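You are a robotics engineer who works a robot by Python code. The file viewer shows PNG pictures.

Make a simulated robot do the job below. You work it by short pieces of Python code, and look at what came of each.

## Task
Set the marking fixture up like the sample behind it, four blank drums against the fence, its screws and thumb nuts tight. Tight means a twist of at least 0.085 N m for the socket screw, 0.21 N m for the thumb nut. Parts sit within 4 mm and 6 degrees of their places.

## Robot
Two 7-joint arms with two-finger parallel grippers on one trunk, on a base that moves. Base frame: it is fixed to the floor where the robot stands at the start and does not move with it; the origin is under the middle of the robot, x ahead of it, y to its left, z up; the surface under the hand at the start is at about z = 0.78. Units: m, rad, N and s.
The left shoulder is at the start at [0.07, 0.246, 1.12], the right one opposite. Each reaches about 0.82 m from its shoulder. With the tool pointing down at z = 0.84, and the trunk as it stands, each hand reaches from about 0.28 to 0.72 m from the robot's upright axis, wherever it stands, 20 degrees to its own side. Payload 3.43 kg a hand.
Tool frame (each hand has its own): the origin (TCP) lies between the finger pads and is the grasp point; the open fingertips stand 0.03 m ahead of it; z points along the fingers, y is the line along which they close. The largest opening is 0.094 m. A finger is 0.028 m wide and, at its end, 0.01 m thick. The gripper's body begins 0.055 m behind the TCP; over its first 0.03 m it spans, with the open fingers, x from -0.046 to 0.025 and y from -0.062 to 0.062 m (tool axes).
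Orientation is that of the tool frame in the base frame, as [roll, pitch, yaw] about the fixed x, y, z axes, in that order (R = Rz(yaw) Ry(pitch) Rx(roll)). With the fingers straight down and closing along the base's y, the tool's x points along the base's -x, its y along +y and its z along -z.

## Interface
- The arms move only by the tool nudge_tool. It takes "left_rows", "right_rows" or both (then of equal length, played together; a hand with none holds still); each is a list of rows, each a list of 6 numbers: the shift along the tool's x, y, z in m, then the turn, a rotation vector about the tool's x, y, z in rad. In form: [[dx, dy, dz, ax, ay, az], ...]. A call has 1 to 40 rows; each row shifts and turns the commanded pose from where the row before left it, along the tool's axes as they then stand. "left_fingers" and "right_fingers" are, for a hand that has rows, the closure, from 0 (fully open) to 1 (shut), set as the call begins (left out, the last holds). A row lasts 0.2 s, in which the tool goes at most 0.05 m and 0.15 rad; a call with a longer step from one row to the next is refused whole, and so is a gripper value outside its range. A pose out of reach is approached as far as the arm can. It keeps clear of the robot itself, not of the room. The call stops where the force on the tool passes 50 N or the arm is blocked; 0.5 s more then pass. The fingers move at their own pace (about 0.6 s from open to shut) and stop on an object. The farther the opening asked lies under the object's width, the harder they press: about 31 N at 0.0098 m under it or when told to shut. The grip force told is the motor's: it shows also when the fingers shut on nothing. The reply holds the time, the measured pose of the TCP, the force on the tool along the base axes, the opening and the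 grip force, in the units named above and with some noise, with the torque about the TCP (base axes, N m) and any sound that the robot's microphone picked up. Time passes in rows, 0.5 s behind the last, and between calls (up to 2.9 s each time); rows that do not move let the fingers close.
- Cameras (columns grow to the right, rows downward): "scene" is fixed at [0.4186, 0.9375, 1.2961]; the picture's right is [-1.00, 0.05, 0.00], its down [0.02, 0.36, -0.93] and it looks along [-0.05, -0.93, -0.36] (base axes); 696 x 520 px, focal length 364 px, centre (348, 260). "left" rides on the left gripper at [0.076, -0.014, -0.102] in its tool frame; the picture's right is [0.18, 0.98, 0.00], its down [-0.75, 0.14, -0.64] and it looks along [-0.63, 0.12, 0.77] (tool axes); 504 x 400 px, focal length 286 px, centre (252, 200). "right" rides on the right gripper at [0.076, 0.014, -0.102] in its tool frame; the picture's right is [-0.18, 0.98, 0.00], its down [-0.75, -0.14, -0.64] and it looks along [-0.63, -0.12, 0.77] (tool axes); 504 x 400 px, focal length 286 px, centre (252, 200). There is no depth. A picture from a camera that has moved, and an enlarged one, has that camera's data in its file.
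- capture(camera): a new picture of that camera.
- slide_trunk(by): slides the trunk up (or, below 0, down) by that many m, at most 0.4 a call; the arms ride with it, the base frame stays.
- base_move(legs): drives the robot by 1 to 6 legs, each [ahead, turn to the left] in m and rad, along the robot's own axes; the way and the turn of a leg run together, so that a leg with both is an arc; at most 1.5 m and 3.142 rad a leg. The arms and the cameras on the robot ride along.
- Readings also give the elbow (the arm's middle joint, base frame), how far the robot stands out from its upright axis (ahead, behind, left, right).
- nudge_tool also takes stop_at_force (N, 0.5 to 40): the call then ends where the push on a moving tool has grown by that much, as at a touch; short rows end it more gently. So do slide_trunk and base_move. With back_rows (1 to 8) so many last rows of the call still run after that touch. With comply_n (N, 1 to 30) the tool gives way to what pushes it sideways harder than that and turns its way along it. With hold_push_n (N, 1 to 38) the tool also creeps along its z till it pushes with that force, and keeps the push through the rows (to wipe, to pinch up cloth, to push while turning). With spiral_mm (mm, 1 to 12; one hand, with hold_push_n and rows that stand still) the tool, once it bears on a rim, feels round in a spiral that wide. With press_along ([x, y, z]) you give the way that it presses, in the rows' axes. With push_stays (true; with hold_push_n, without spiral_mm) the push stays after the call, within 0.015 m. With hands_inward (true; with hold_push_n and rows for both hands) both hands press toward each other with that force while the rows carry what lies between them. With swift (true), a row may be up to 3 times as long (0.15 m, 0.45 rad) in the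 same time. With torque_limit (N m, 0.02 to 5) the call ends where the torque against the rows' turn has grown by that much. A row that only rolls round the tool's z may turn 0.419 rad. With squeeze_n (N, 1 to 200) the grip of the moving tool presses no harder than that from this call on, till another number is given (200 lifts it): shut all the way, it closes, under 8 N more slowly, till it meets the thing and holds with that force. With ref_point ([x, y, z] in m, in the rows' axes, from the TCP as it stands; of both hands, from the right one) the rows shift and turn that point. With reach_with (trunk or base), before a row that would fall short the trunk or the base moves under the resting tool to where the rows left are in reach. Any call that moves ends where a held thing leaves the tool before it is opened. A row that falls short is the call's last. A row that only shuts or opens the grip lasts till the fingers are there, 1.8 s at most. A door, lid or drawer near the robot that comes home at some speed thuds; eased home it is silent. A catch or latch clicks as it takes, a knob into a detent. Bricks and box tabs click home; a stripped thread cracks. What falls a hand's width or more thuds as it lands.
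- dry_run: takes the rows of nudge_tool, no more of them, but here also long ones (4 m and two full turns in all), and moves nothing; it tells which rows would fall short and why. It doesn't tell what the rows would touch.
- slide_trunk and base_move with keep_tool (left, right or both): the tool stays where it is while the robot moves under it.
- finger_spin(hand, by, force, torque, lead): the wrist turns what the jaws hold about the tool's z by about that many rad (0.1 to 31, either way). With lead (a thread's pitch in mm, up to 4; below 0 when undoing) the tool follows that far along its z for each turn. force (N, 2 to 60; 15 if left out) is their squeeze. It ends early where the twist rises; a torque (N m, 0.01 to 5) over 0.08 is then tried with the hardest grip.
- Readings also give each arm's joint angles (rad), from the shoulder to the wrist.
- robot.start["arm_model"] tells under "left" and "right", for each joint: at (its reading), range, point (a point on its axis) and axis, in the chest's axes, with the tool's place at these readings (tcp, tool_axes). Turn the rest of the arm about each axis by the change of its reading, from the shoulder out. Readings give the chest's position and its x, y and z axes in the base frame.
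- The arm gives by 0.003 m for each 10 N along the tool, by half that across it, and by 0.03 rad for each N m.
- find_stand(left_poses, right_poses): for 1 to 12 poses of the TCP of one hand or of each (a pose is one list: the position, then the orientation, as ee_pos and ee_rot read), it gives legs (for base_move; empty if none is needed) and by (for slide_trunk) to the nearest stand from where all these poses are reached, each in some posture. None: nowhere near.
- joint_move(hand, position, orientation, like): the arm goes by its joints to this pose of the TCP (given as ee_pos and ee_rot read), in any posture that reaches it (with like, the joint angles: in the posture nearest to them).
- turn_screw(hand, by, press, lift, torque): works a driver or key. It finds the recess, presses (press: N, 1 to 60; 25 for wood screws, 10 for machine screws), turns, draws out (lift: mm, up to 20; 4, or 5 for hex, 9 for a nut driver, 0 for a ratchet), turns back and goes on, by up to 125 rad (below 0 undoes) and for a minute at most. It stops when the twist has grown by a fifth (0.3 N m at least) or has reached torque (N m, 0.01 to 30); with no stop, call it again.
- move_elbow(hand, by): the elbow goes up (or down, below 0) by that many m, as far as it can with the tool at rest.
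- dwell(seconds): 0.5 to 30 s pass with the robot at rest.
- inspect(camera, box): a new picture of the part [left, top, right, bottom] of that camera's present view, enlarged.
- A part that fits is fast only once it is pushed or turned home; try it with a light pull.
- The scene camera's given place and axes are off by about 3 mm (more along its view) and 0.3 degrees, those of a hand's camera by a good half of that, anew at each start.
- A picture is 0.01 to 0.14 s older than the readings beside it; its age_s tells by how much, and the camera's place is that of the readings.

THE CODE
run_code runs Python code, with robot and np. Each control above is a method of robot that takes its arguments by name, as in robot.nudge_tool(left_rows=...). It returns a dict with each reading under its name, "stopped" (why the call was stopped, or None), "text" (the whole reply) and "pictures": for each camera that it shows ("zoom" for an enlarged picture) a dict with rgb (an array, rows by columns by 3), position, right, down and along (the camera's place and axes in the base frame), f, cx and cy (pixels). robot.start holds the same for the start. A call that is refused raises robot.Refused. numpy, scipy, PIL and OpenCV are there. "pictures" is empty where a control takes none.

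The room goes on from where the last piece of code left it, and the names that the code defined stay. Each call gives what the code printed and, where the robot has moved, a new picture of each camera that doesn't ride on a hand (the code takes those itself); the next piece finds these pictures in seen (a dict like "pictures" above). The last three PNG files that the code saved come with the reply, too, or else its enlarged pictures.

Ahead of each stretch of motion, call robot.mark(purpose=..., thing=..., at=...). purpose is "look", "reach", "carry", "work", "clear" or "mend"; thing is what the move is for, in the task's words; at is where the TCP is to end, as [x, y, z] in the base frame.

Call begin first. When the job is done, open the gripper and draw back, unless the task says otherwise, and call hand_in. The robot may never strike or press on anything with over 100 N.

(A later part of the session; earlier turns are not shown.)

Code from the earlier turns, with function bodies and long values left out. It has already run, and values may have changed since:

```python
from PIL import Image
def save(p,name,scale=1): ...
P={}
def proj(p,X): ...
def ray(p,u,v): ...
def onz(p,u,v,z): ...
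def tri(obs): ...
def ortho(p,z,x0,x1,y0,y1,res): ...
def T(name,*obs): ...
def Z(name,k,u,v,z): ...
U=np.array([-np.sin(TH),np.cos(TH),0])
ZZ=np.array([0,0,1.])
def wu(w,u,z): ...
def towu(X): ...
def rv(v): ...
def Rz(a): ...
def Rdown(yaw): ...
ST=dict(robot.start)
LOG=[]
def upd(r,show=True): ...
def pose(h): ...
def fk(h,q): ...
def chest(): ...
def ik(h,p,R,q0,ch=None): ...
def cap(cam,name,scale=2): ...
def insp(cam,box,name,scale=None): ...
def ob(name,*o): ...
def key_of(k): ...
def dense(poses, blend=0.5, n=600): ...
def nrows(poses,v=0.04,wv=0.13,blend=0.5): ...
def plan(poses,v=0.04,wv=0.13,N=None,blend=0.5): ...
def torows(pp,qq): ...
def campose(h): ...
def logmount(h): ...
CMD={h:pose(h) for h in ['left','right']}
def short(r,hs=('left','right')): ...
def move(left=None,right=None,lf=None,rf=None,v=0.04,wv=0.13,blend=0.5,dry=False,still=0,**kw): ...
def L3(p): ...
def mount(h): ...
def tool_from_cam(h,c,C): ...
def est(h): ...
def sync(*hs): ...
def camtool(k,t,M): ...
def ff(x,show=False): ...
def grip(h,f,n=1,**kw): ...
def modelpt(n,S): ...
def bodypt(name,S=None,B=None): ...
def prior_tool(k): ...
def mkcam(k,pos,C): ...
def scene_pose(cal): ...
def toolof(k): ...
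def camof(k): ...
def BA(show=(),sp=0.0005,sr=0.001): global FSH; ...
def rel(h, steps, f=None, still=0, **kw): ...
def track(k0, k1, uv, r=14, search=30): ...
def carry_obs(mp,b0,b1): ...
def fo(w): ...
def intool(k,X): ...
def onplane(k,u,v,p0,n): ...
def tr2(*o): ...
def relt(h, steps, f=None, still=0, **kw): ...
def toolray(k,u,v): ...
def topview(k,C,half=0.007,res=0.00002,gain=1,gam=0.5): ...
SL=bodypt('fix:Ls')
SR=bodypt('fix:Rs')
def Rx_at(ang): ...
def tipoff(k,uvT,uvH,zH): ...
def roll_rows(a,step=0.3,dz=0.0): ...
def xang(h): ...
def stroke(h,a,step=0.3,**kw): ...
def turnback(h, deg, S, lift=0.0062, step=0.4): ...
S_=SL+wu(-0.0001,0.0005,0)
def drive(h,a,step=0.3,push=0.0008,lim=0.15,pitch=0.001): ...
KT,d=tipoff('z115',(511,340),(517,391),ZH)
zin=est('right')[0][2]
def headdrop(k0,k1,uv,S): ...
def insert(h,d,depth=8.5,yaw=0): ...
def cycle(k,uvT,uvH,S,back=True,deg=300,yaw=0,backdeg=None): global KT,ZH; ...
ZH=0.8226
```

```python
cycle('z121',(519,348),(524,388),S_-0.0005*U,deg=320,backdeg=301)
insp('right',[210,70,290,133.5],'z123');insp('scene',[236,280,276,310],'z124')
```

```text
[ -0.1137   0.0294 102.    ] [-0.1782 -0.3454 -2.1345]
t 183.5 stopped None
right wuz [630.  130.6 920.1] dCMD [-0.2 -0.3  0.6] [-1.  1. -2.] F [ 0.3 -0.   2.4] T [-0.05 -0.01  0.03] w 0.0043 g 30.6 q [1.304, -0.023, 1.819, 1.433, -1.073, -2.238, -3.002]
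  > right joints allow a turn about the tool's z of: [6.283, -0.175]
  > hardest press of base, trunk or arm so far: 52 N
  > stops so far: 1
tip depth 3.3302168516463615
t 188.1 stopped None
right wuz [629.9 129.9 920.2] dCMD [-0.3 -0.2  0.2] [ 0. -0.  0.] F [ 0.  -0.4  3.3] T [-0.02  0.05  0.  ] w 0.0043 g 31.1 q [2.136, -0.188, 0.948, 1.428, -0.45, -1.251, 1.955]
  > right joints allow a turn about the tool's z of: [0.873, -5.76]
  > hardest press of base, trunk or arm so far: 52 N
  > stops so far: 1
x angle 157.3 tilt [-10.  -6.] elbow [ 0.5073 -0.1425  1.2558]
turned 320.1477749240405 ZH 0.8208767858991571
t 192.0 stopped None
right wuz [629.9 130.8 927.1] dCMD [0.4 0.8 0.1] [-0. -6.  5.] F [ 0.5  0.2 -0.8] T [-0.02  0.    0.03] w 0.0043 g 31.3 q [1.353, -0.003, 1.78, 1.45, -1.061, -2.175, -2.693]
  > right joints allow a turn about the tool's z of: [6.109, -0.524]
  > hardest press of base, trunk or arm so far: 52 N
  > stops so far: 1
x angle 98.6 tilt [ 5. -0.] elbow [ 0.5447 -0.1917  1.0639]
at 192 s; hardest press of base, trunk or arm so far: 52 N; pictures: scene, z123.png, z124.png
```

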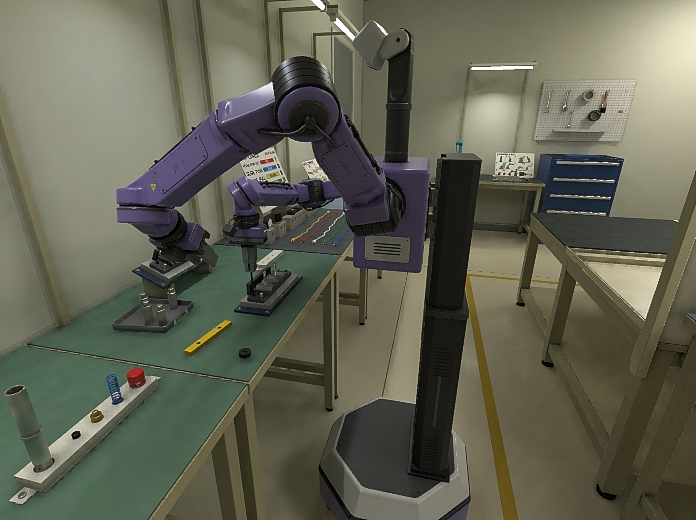

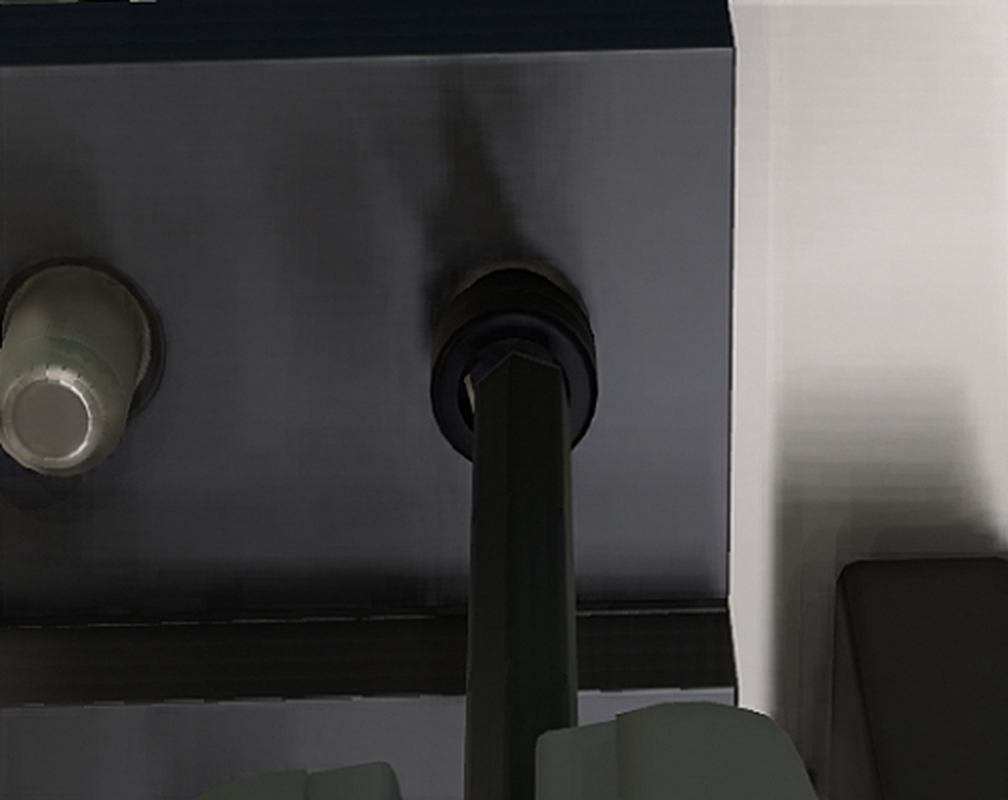

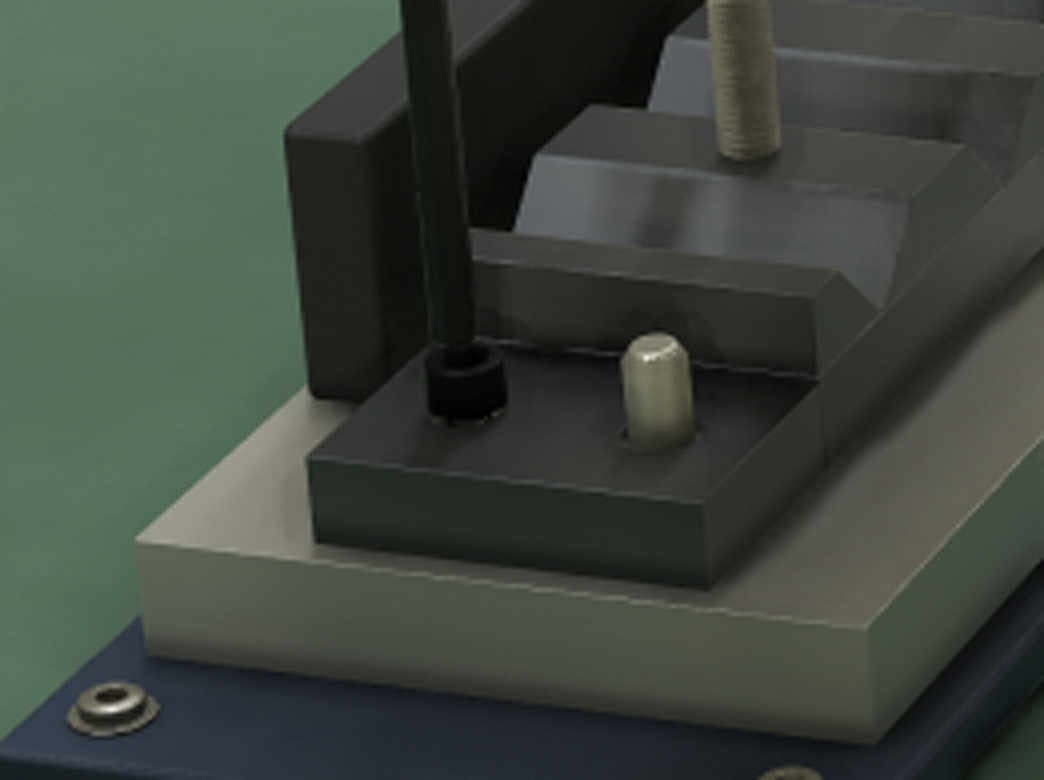

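```python
KT,d=tipoff('z123',(513,351),(514,393),ZH);print(KT*1e3,d)
insert('right',d*0.8,depth=-d[2]+3.0+1.3)
dep=ZH-(est('right')[0][2]-0.102);print('tip depth',dep*1e3)
if dep>0.0018:
    a0=xang('right');r=drive('right',4.6,step=0.12,push=0.0006,lim=0.10);t=(a0-xang('right'))%360;print('turned',t)
insp('right',[210,70,290,133.5],'z125');insp('scene',[236,280,276,310],'z126')
```

```text
[ -0.2191  -0.3373 102.    ] [-0.5177 -1.0043 -3.8123]
t 193.7 stopped None
right wuz [628.7 128.6 918.3] dCMD [-0.3 -1.6 -0.3] [-2.  2. -0.] F [ 0.4 -0.4  2.8] T [-0.01 -0.03  0.01] w 0.0043 g 31.2 q [1.34, -0.002, 1.773, 1.452, -1.077, -2.162, -2.702]
  > right joints allow a turn about the tool's z of: [6.283, -0.349]
  > hardest press of base, trunk or arm so far: 52 N
  > stops so far: 1
tip depth 4.4094153895002375
t 202.1 stopped None
right wuz [628.2 129.  919.1] dCMD [ 0.1 -0.8  0.2] [-1.  2. -1.] F [-1.3  0.3  4.4] T [0.03 0.03 0.  ] w 0.0043 g 30.7 q [2.011, -0.096, 1.087, 1.459, -0.653, -1.353, 1.443]
  > right joints allow a turn about the tool's z of: [1.745, -5.236]
  > hardest press of base, trunk or arm so far: 52 N
  > stops so far: 1
x angle -164.9 tilt [7. 4.] elbow [ 0.5267 -0.1691  1.2303]
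turned 263.48102470025106
at 202 s; hardest press of base, trunk or arm so far: 52 N; pictures: scene, z125.png, z126.png
```

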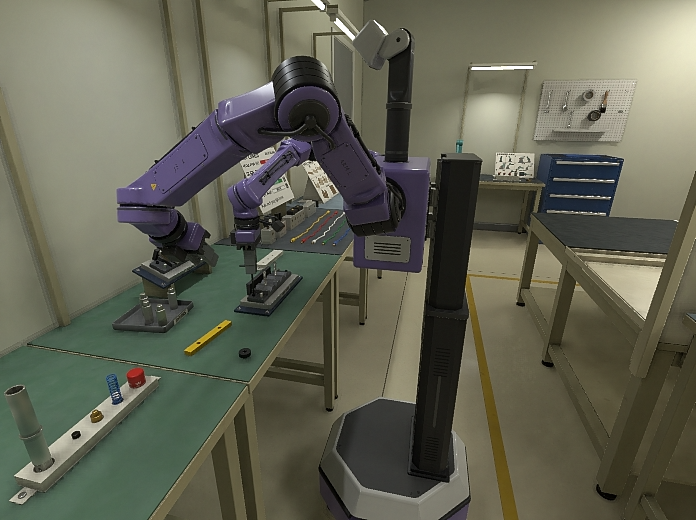

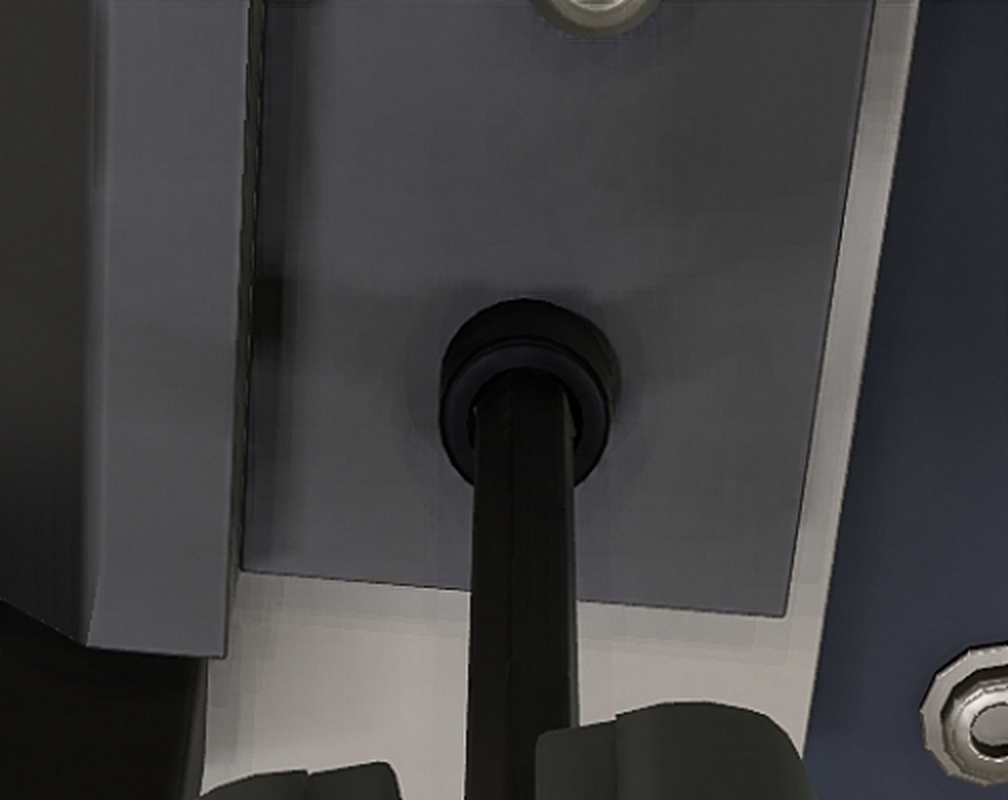

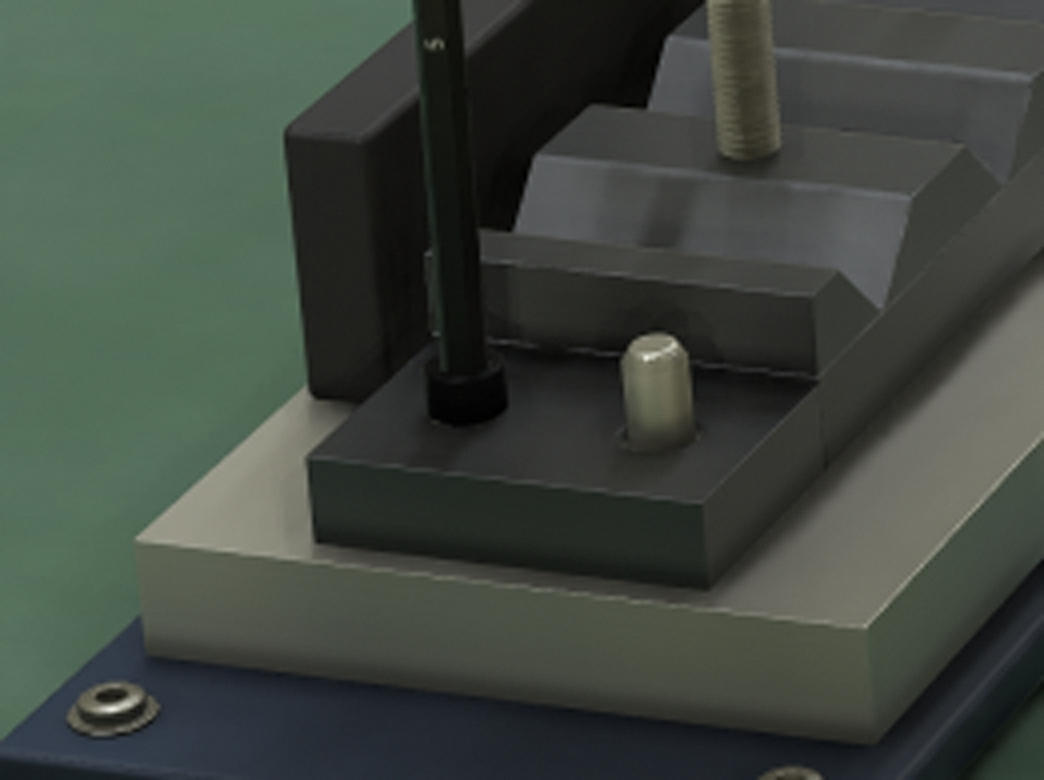

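```python
a0=xang('right');r=drive('right',1.25,step=0.08,push=0.0,lim=0.10);t=(a0-xang('right'))%360;print('turned',t)
insp('right',[210,70,290,133.5],'z127');insp('scene',[236,280,276,310],'z128')
```

```text
t 206.5 stopped None
right wuz [628.8 129.  919. ] dCMD [ 0.1 -0.2  0. ] [ 1. -0. -0.] F [0.2 0.1 3.3] T [-0.03  0.03  0.13] w 0.0043 g 31.1 q [2.21, -0.227, 0.883, 1.452, -0.372, -1.169, 2.47]
  > right joints allow a turn about the tool's z of: [0.524, -6.283]
  > hardest press of base, trunk or arm so far: 52 N
  > stops so far: 1
x angle 123.7 tilt [3. 0.] elbow [ 0.4954 -0.1331  1.2703]
turned 71.36783559071716
at 206 s; hardest press of base, trunk or arm so far: 52 N; pictures: scene, z127.png, z128.png
```

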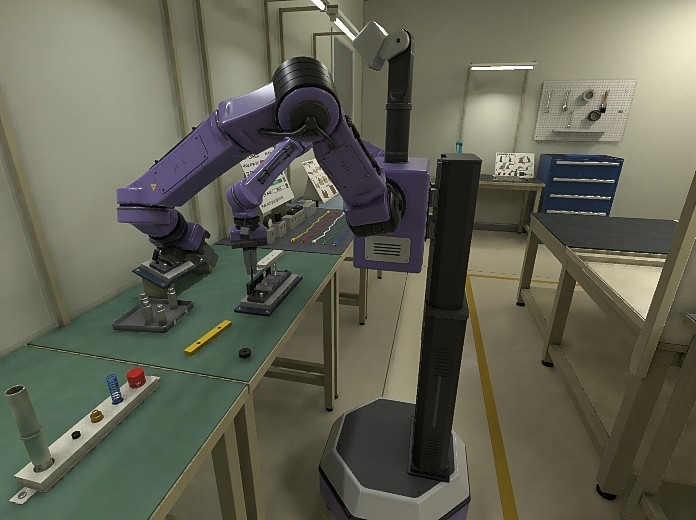

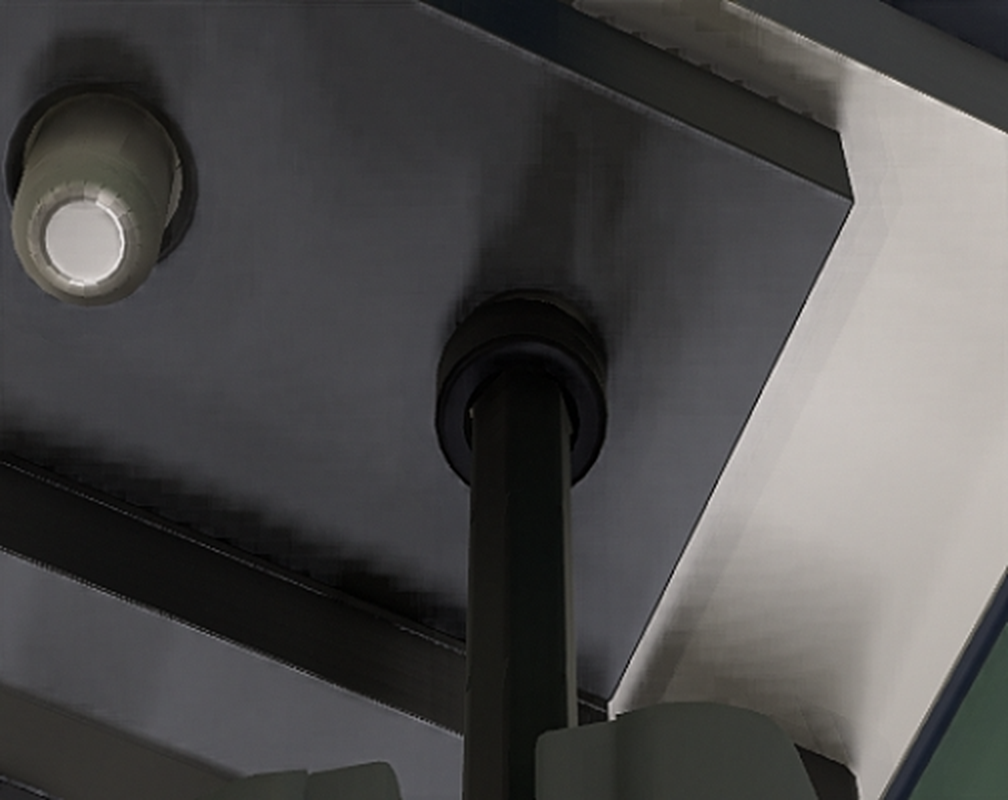

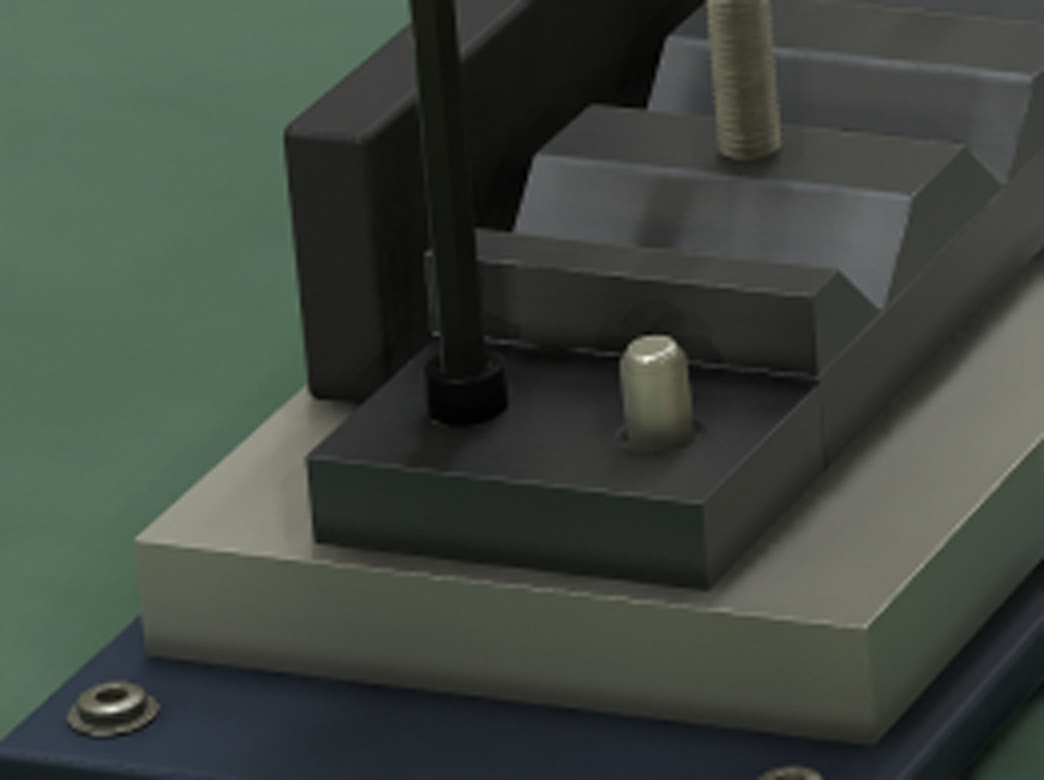

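```python
def tz(h,n=3):
    v=[ST[h+'_torque'][2]]
    for i in range(n):
        upd(robot.dwell(seconds=0.5),False);v.append(ST[h+'_torque'][2])
    print('Tz',v,'mean',round(float(np.mean(v)),3));return np.mean(v)
r=drive('right',0.12,step=0.04,push=0.0,lim=0.12);tz('right',2)
```

```text
t 207.7 stopped None
right wuz [630.2 129.5 919.1] dCMD [ 1.3 -0.   0.3] [-1.  1. -0.] F [-0.1 -0.7  3.1] T [-0.02  0.05  0.12] w 0.0043 g 30.6 q [2.234, -0.248, 0.857, 1.45, -0.326, -1.152, 2.564]
  > right joints allow a turn about the tool's z of: [0.349, -6.283]
  > hardest press of base, trunk or arm so far: 52 N
  > stops so far: 1
x angle 116.4 tilt [2. 0.] elbow [ 0.4927 -0.1265  1.2746]
Tz [0.12, 0.08, 0.03] mean 0.077
at 209 s; hardest press of base, trunk or arm so far: 52 N; pictures: scene
```

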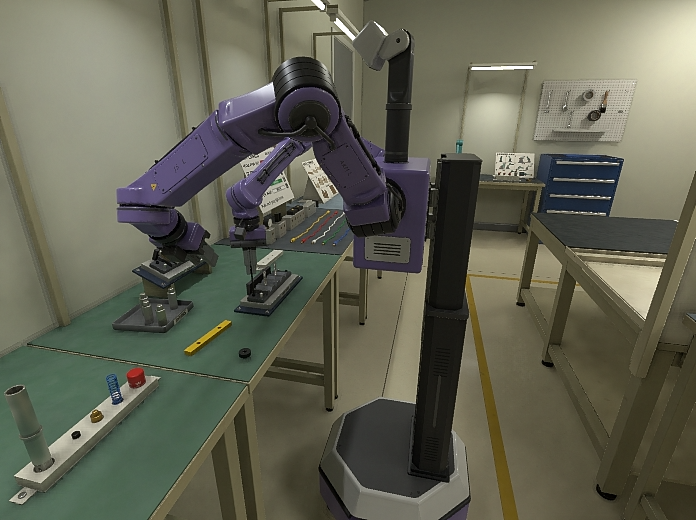

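```python
ZH=0.8200
turnback('right',182.5,S_-0.0005*U,lift=0.007)
insp('right',[210,70,290,133.5],'z129');insp('scene',[236,280,276,310],'z130')
```

```text
t 211.4 stopped None
right wuz [629.9 130.1 923.7] dCMD [ 0.5  0.5 -1.8] [ 1. -5.  1.] F [ 0.3 -1.   0.1] T [0.   0.   0.04] w 0.0043 g 31.1 q [1.719, 0.009, 1.4, 1.459, -0.888, -1.703, -0.131]
  > right joints allow a turn about the tool's z of: [3.491, -3.316]
  > hardest press of base, trunk or arm so far: 52 N
  > stops so far: 1
x angle -61.2 tilt [6. 3.] elbow [ 0.5505 -0.1975  1.1616]
at 211 s; hardest press of base, trunk or arm so far: 52 N; pictures: scene, z129.png, z130.png
```

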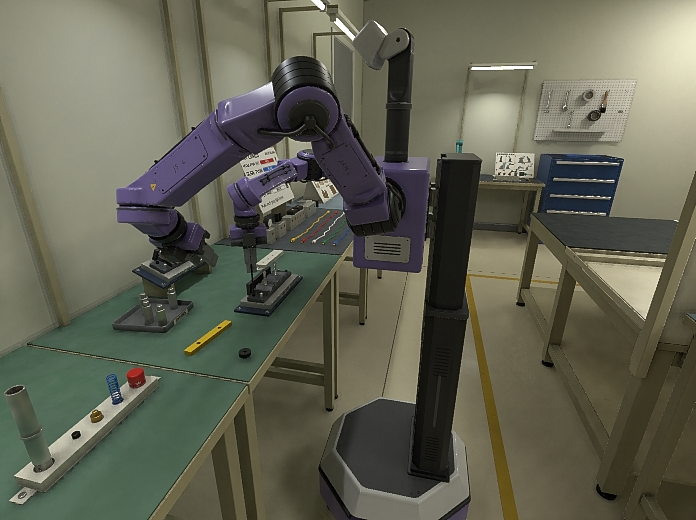

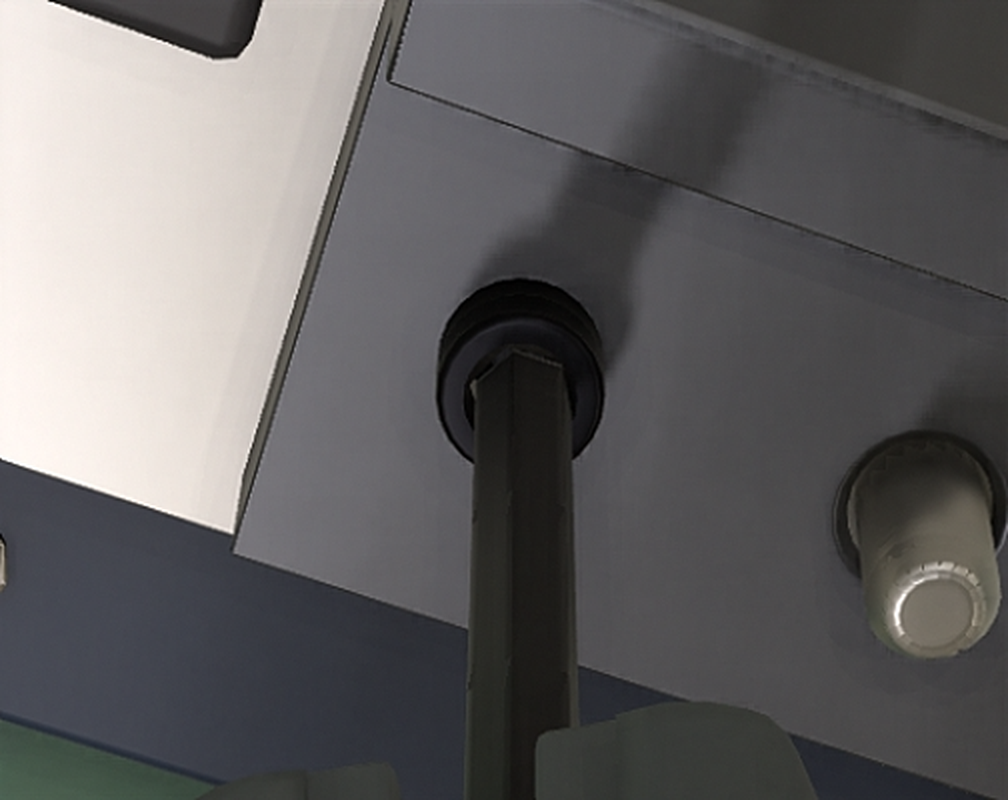

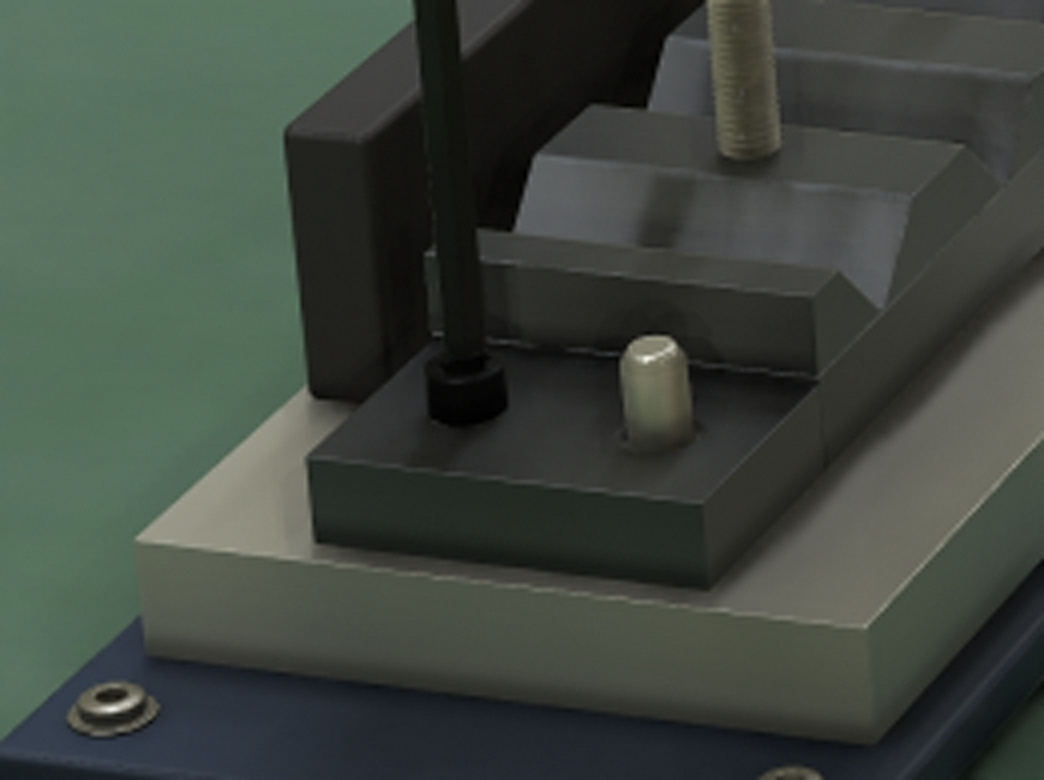

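```python
KT,d=tipoff('z129',(515,350),(520,396),ZH);print(KT*1e3,d)
insert('right',d*0.8,depth=-d[2]+3.0+1.3)
dep=ZH-(est('right')[0][2]-0.102);print('tip depth',dep*1e3)
if dep>0.0018:
    a0=xang('right');r=drive('right',1.6,step=0.08,push=0.0006,lim=0.17,pitch=0.0005);t=(a0-xang('right'))%360;print('turned',t);tz('right',2)
insp('right',[210,70,290,133.5],'z131')
```

```text
[ -0.184  -0.215 102.   ] [ 0.0771  0.6422 -2.0574]
t 213.2 stopped None
right wuz [629.1 129.9 918.4] dCMD [-1.1 -0.4  0.7] [ 1.  1. -3.] F [-0.   0.8  2.3] T [0.02 0.01 0.02] w 0.0043 g 30.8 q [1.71, 0.009, 1.393, 1.461, -0.901, -1.688, -0.134]
  > right joints allow a turn about the tool's z of: [3.665, -3.142]
  > hardest press of base, trunk or arm so far: 52 N
  > stops so far: 1
tip depth 3.2325137940885096
t 215.8 stopped stopped in row 6 (right hand): the torque grew by the amount asked; the commanded pose is now the measured one
right wuz [628.7 130.6 919. ] dCMD [-0.5  0.1  0.1] [-1.  1. -1.] F [0.6 0.8 0.8] T [-0.01 -0.    0.05] w 0.0045 g 31.0 q [1.763, -0.009, 1.342, 1.45, -0.862, -1.637, 0.195]
  > right joints allow a turn about the tool's z of: [3.142, -3.665]
  > hardest press of base, trunk or arm so far: 52 N
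  > stops so far: 1
  > stopped in row 6 (right hand): the torque grew by the amount asked; the commanded pose is now the measured one
x angle -82.1 tilt [ 4. -2.] elbow [ 0.5473 -0.1895  1.1661]
turned 20.74906926985502
Tz [0.05, 0.02, 0.03] mean 0.033
at 217 s; hardest press of base, trunk or arm so far: 52 N; pictures: scene, z131.png
```

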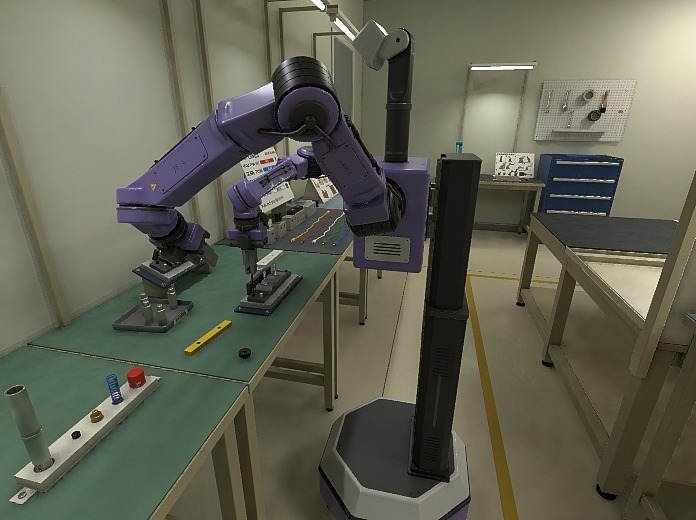

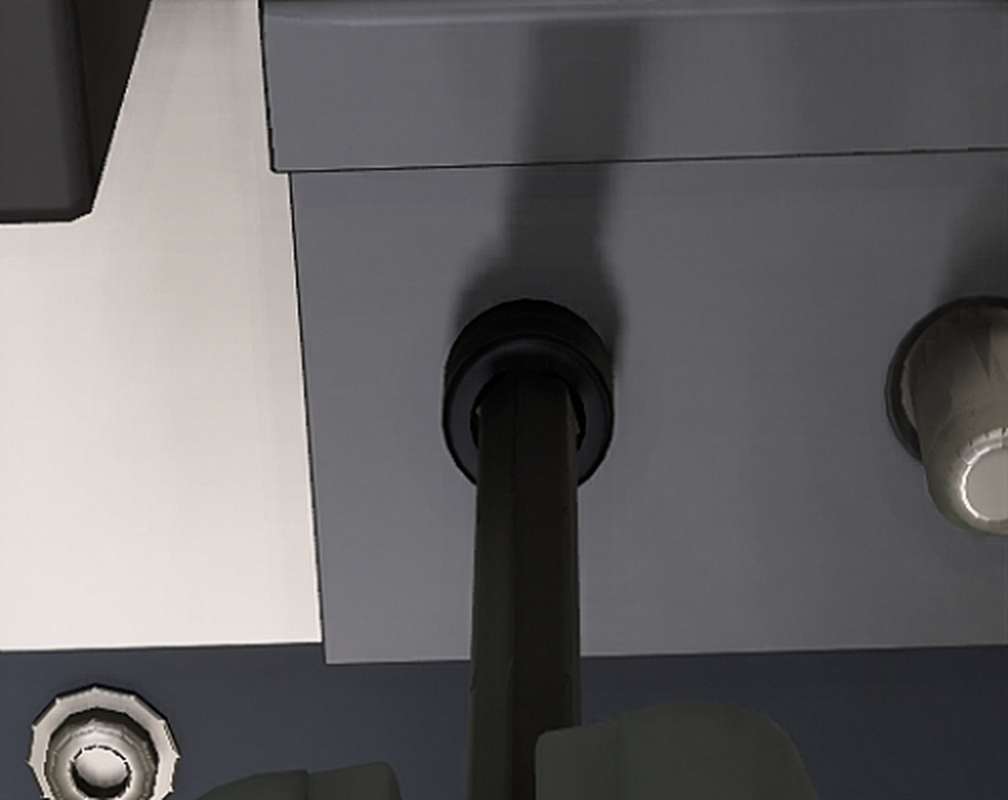

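```python
r=upd(robot.nudge_tool(right_rows=[[0,0,0.0008,0,0,0.02],[0,0,0,0,0,0.02],[0,0,0,0,0,0.02],[0,0,0,0,0,0.02]]),False);sync('right');short(r,['right']);print(xang('right'));tz('right',4)
```

```text
t 217.9 stopped None
right wuz [628.6 131.  919. ] dCMD [-0.3  0.3  0.1] [ 1. -0.  0.] F [-0.1  0.3  3.8] T [-0.04 -0.    0.19] w 0.0045 g 30.8 q [1.778, -0.016, 1.325, 1.449, -0.852, -1.623, 0.255]
  > right joints allow a turn about the tool's z of: [3.142, -3.84]
  > hardest press of base, trunk or arm so far: 52 N
  > stops so far: 1
-85.88845894852649
Tz [0.19, 0.09, 0.08, 0.09, 0.05] mean 0.1
at 220 s; hardest press of base, trunk or arm so far: 52 N; pictures: scene
```

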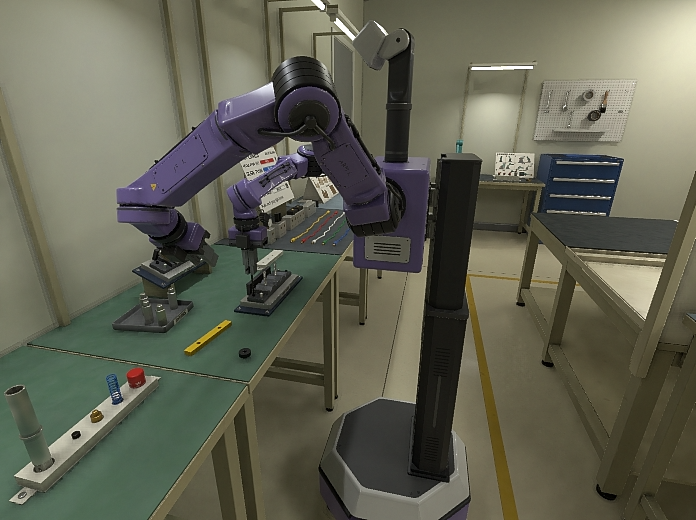

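```python
for l in LOG[-14:]:
    print(l['time'],l['right_joint angles'],l['right_ee_rot'],l['right_torque'],l['right_width'],l.get('right_mean force'))
insp('right',[225,88,275,128],'z132');insp('right',[215,120,285,175],'z133')
im=np.hstack([P['z132']['rgb'],P['z133']['rgb']]).astype(float);Image.fromarray(np.clip(255*(im*2.5/255)**0.6,0,255).astype(np.uint8)).resize((1512,600)).save('t.png')
import os;os.remove('z132.png');os.remove('z133.png')
```

```text
206.5 [2.21, -0.227, 0.883, 1.452, -0.372, -1.169, 2.47] [3.139, 0.001, 1.894] [-0.02, 0.04, 0.13] 0.0043 None
207.7 [2.234, -0.248, 0.857, 1.45, -0.326, -1.152, 2.564] [3.141, 0.001, 1.767] [-0.01, 0.05, 0.12] 0.0043 None
208.2 [2.234, -0.25, 0.857, 1.45, -0.325, -1.152, 2.567] [3.14, 0.001, 1.763] [0.02, 0.07, 0.08] 0.0043 [-0.55, 0.06, 3.1]
208.7 [2.236, -0.25, 0.857, 1.45, -0.325, -1.152, 2.567] [3.14, 0.001, 1.763] [0.02, 0.04, 0.03] 0.0043 [-0.54, 0.09, 3.1]
211.4 [1.719, 0.009, 1.4, 1.459, -0.888, -1.703, -0.131] [-3.137, -0.001, -1.334] [0.0, 0.0, 0.04] 0.0043 None
213.2 [1.71, 0.009, 1.393, 1.461, -0.901, -1.688, -0.134] [-3.136, 0.001, -1.337] [0.02, 0.0, 0.02] 0.0043 None
215.8 [1.763, -0.009, 1.342, 1.45, -0.862, -1.637, 0.195] [-3.139, -0.003, -1.698] [-0.01, 0.0, 0.05] 0.0045 None
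216.3 [1.761, -0.009, 1.342, 1.45, -0.862, -1.639, 0.192] [-3.138, -0.003, -1.695] [-0.02, 0.01, 0.02] 0.0045 [0.02, -0.21, 0.34]
216.8 [1.763, -0.009, 1.342, 1.45, -0.862, -1.639, 0.192] [-3.138, -0.003, -1.695] [0.0, 0.01, 0.03] 0.0045 [-0.15, -0.19, 0.46]
217.9 [1.778, -0.016, 1.325, 1.449, -0.852, -1.623, 0.255] [-3.136, -0.003, -1.764] [-0.04, 0.01, 0.19] 0.0045 None
218.4 [1.778, -0.016, 1.325, 1.447, -0.85, -1.621, 0.258] [-3.137, -0.003, -1.771] [-0.03, 0.02, 0.09] 0.0045 [-0.06, -0.23, 3.49]
218.9 [1.778, -0.016, 1.325, 1.447, -0.85, -1.621, 0.26] [-3.137, -0.003, -1.773] [-0.03, 0.02, 0.08] 0.0045 [0.0, -0.26, 3.61]
219.4 [1.778, -0.016, 1.325, 1.447, -0.85, -1.621, 0.26] [-3.137, -0.003, -1.773] [-0.06, 0.01, 0.09] 0.0045 [0.27, -0.41, 3.56]
220.0 [1.778, -0.016, 1.325, 1.447, -0.85, -1.621, 0.26] [-3.137, -0.003, -1.773] [-0.06, -0.02, 0.05] 0.0045 [0.14, -0.27, 3.53]
at 220 s; hardest press of base, trunk or arm so far: 52 N; pictures: t.png
```

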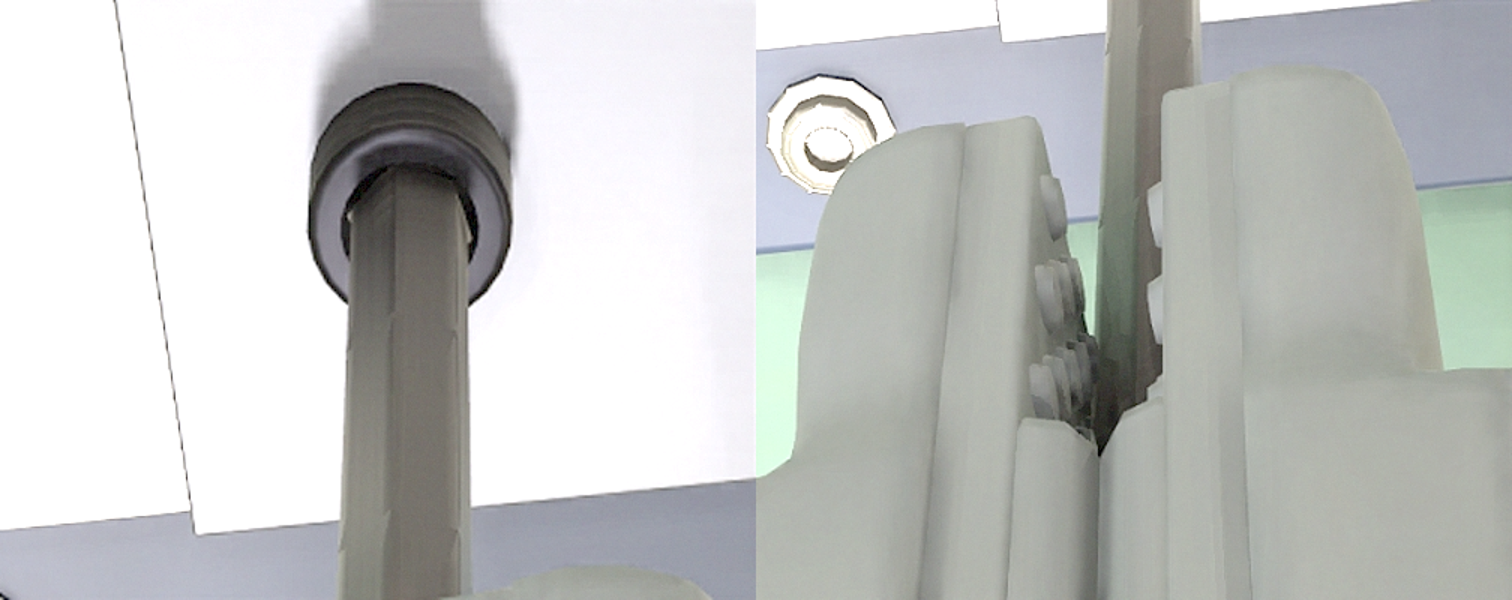

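```python
a0=xang('right');r=drive('right',0.5,step=0.05,push=0.0,lim=0.19,pitch=0.0);t=(a0-xang('right'))%360;print('turned',t)
insp('right',[210,70,290,133.5],'z134');insp('scene',[236,280,276,310],'z135')
```

```text
t 223.7 stopped stopped in row 7 (right hand): the torque grew by the amount asked; the commanded pose is now the measured one
right wuz [628.9 130.9 919. ] dCMD [-0.8  0.4 -0.4] [-1.  1.  1.] F [ 0.1 -0.5  0.6] T [-0.06  0.02  0.08] w 0.0045 g 30.9 q [1.831, -0.024, 1.278, 1.452, -0.813, -1.564, 0.511]
  > right joints allow a turn about the tool's z of: [2.793, -4.014]
  > hardest press of base, trunk or arm so far: 52 N
  > stops so far: 1
  > stopped in row 7 (right hand): the torque grew by the amount asked; the commanded pose is now the measured one
x angle -102.7 tilt [ 7. -1.] elbow [ 0.5448 -0.1876  1.1877]
turned 16.357795954601897
at 224 s; hardest press of base, trunk or arm so far: 52 N; pictures: scene, z134.png, z135.png
```

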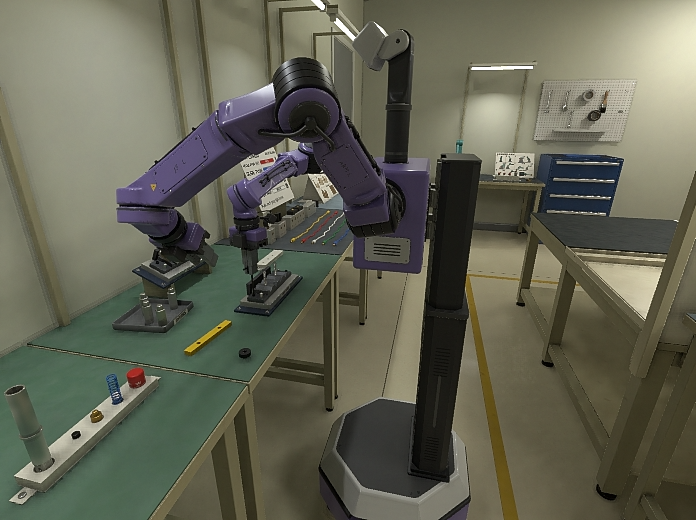

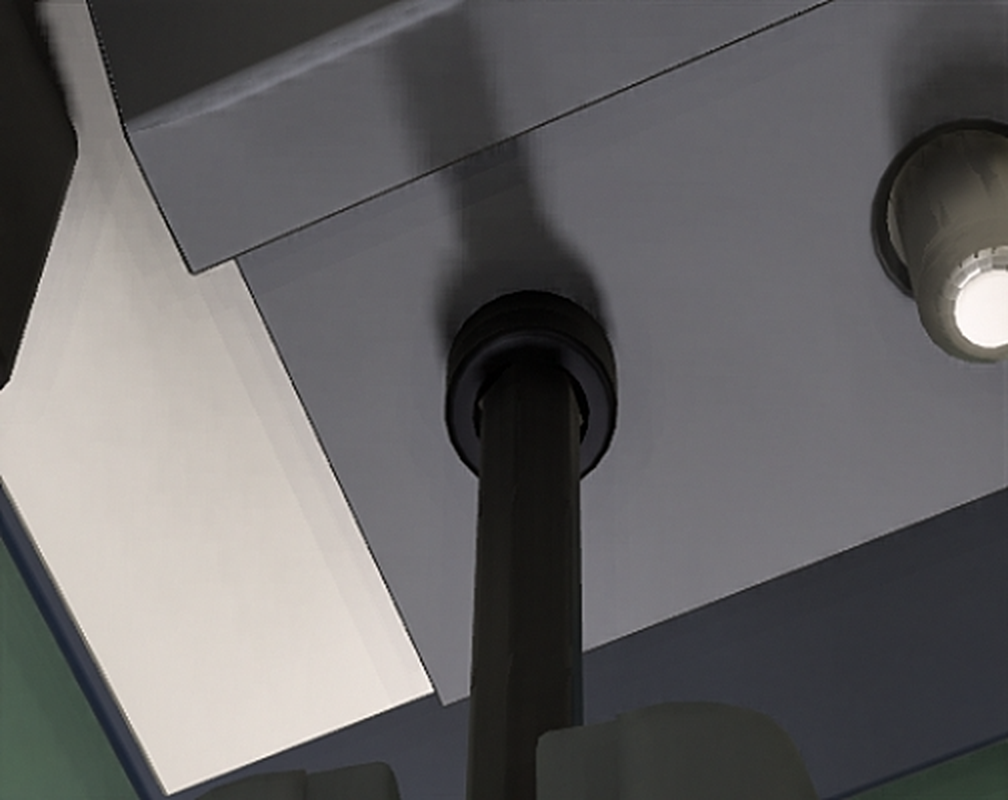

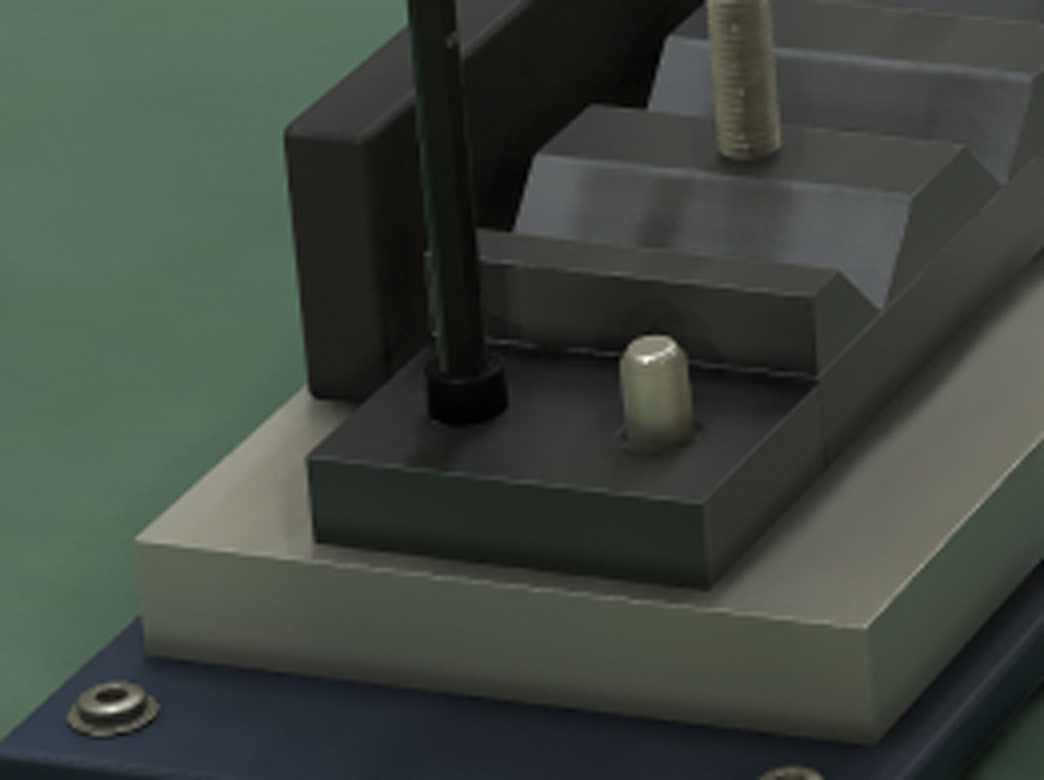

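```python
sync('right');p0,R0=CMD['right'];a0=np.radians(xang('right'));a1=np.radians(59.0)
KT=np.array([0,0.0,0.102]);ZH=0.8243;S2=SR+wu(0.0,0.0003,0);S2[2]=ZH
tg=S2+0.0035*ZZ-Rx_at(a1)@KT
up=p0.copy();up[2]=0.99;ov=tg.copy();ov[2]=0.99
robot.mark(purpose='carry',thing='hex key to the right socket screw',at=L3(tg))
path=[(p0+0.012*ZZ,R0),(up,Rx_at(a0+0.2*(a1-a0))),(ov,Rx_at(a0+0.8*(a1-a0))),(tg+0.012*ZZ,Rx_at(a1)),(tg,Rx_at(a1))]
move(right=path,dry=True,blend=0.3)
move(right=path,v=0.035,wv=0.145,blend=0.3,still=1);sync('right');print(xang('right'))
insp('right',[210,70,290,133.5],'z136');insp('scene',[262,260,302,290],'z137')
```

```text
25 every row is in reach
t 228.9 stopped None
right wuz [602.9 -56.9 929. ] dCMD [ 1.7 -1.5 -0.8] [-5.  2.  6.] F [ 0.7 -0.4 -0.2] T [ 0.01 -0.02 -0.05] w 0.0043 g 30.9 q [1.257, 0.63, 1.878, 2.044, -0.942, -2.244, -2.021]
  > right joints allow a turn about the tool's z of: [6.283, -1.396]
  > hardest press of base, trunk or arm so far: 52 N
  > stops so far: 1
59.402696010479055
at 229 s; hardest press of base, trunk or arm so far: 52 N; pictures: scene, z136.png, z137.png
```

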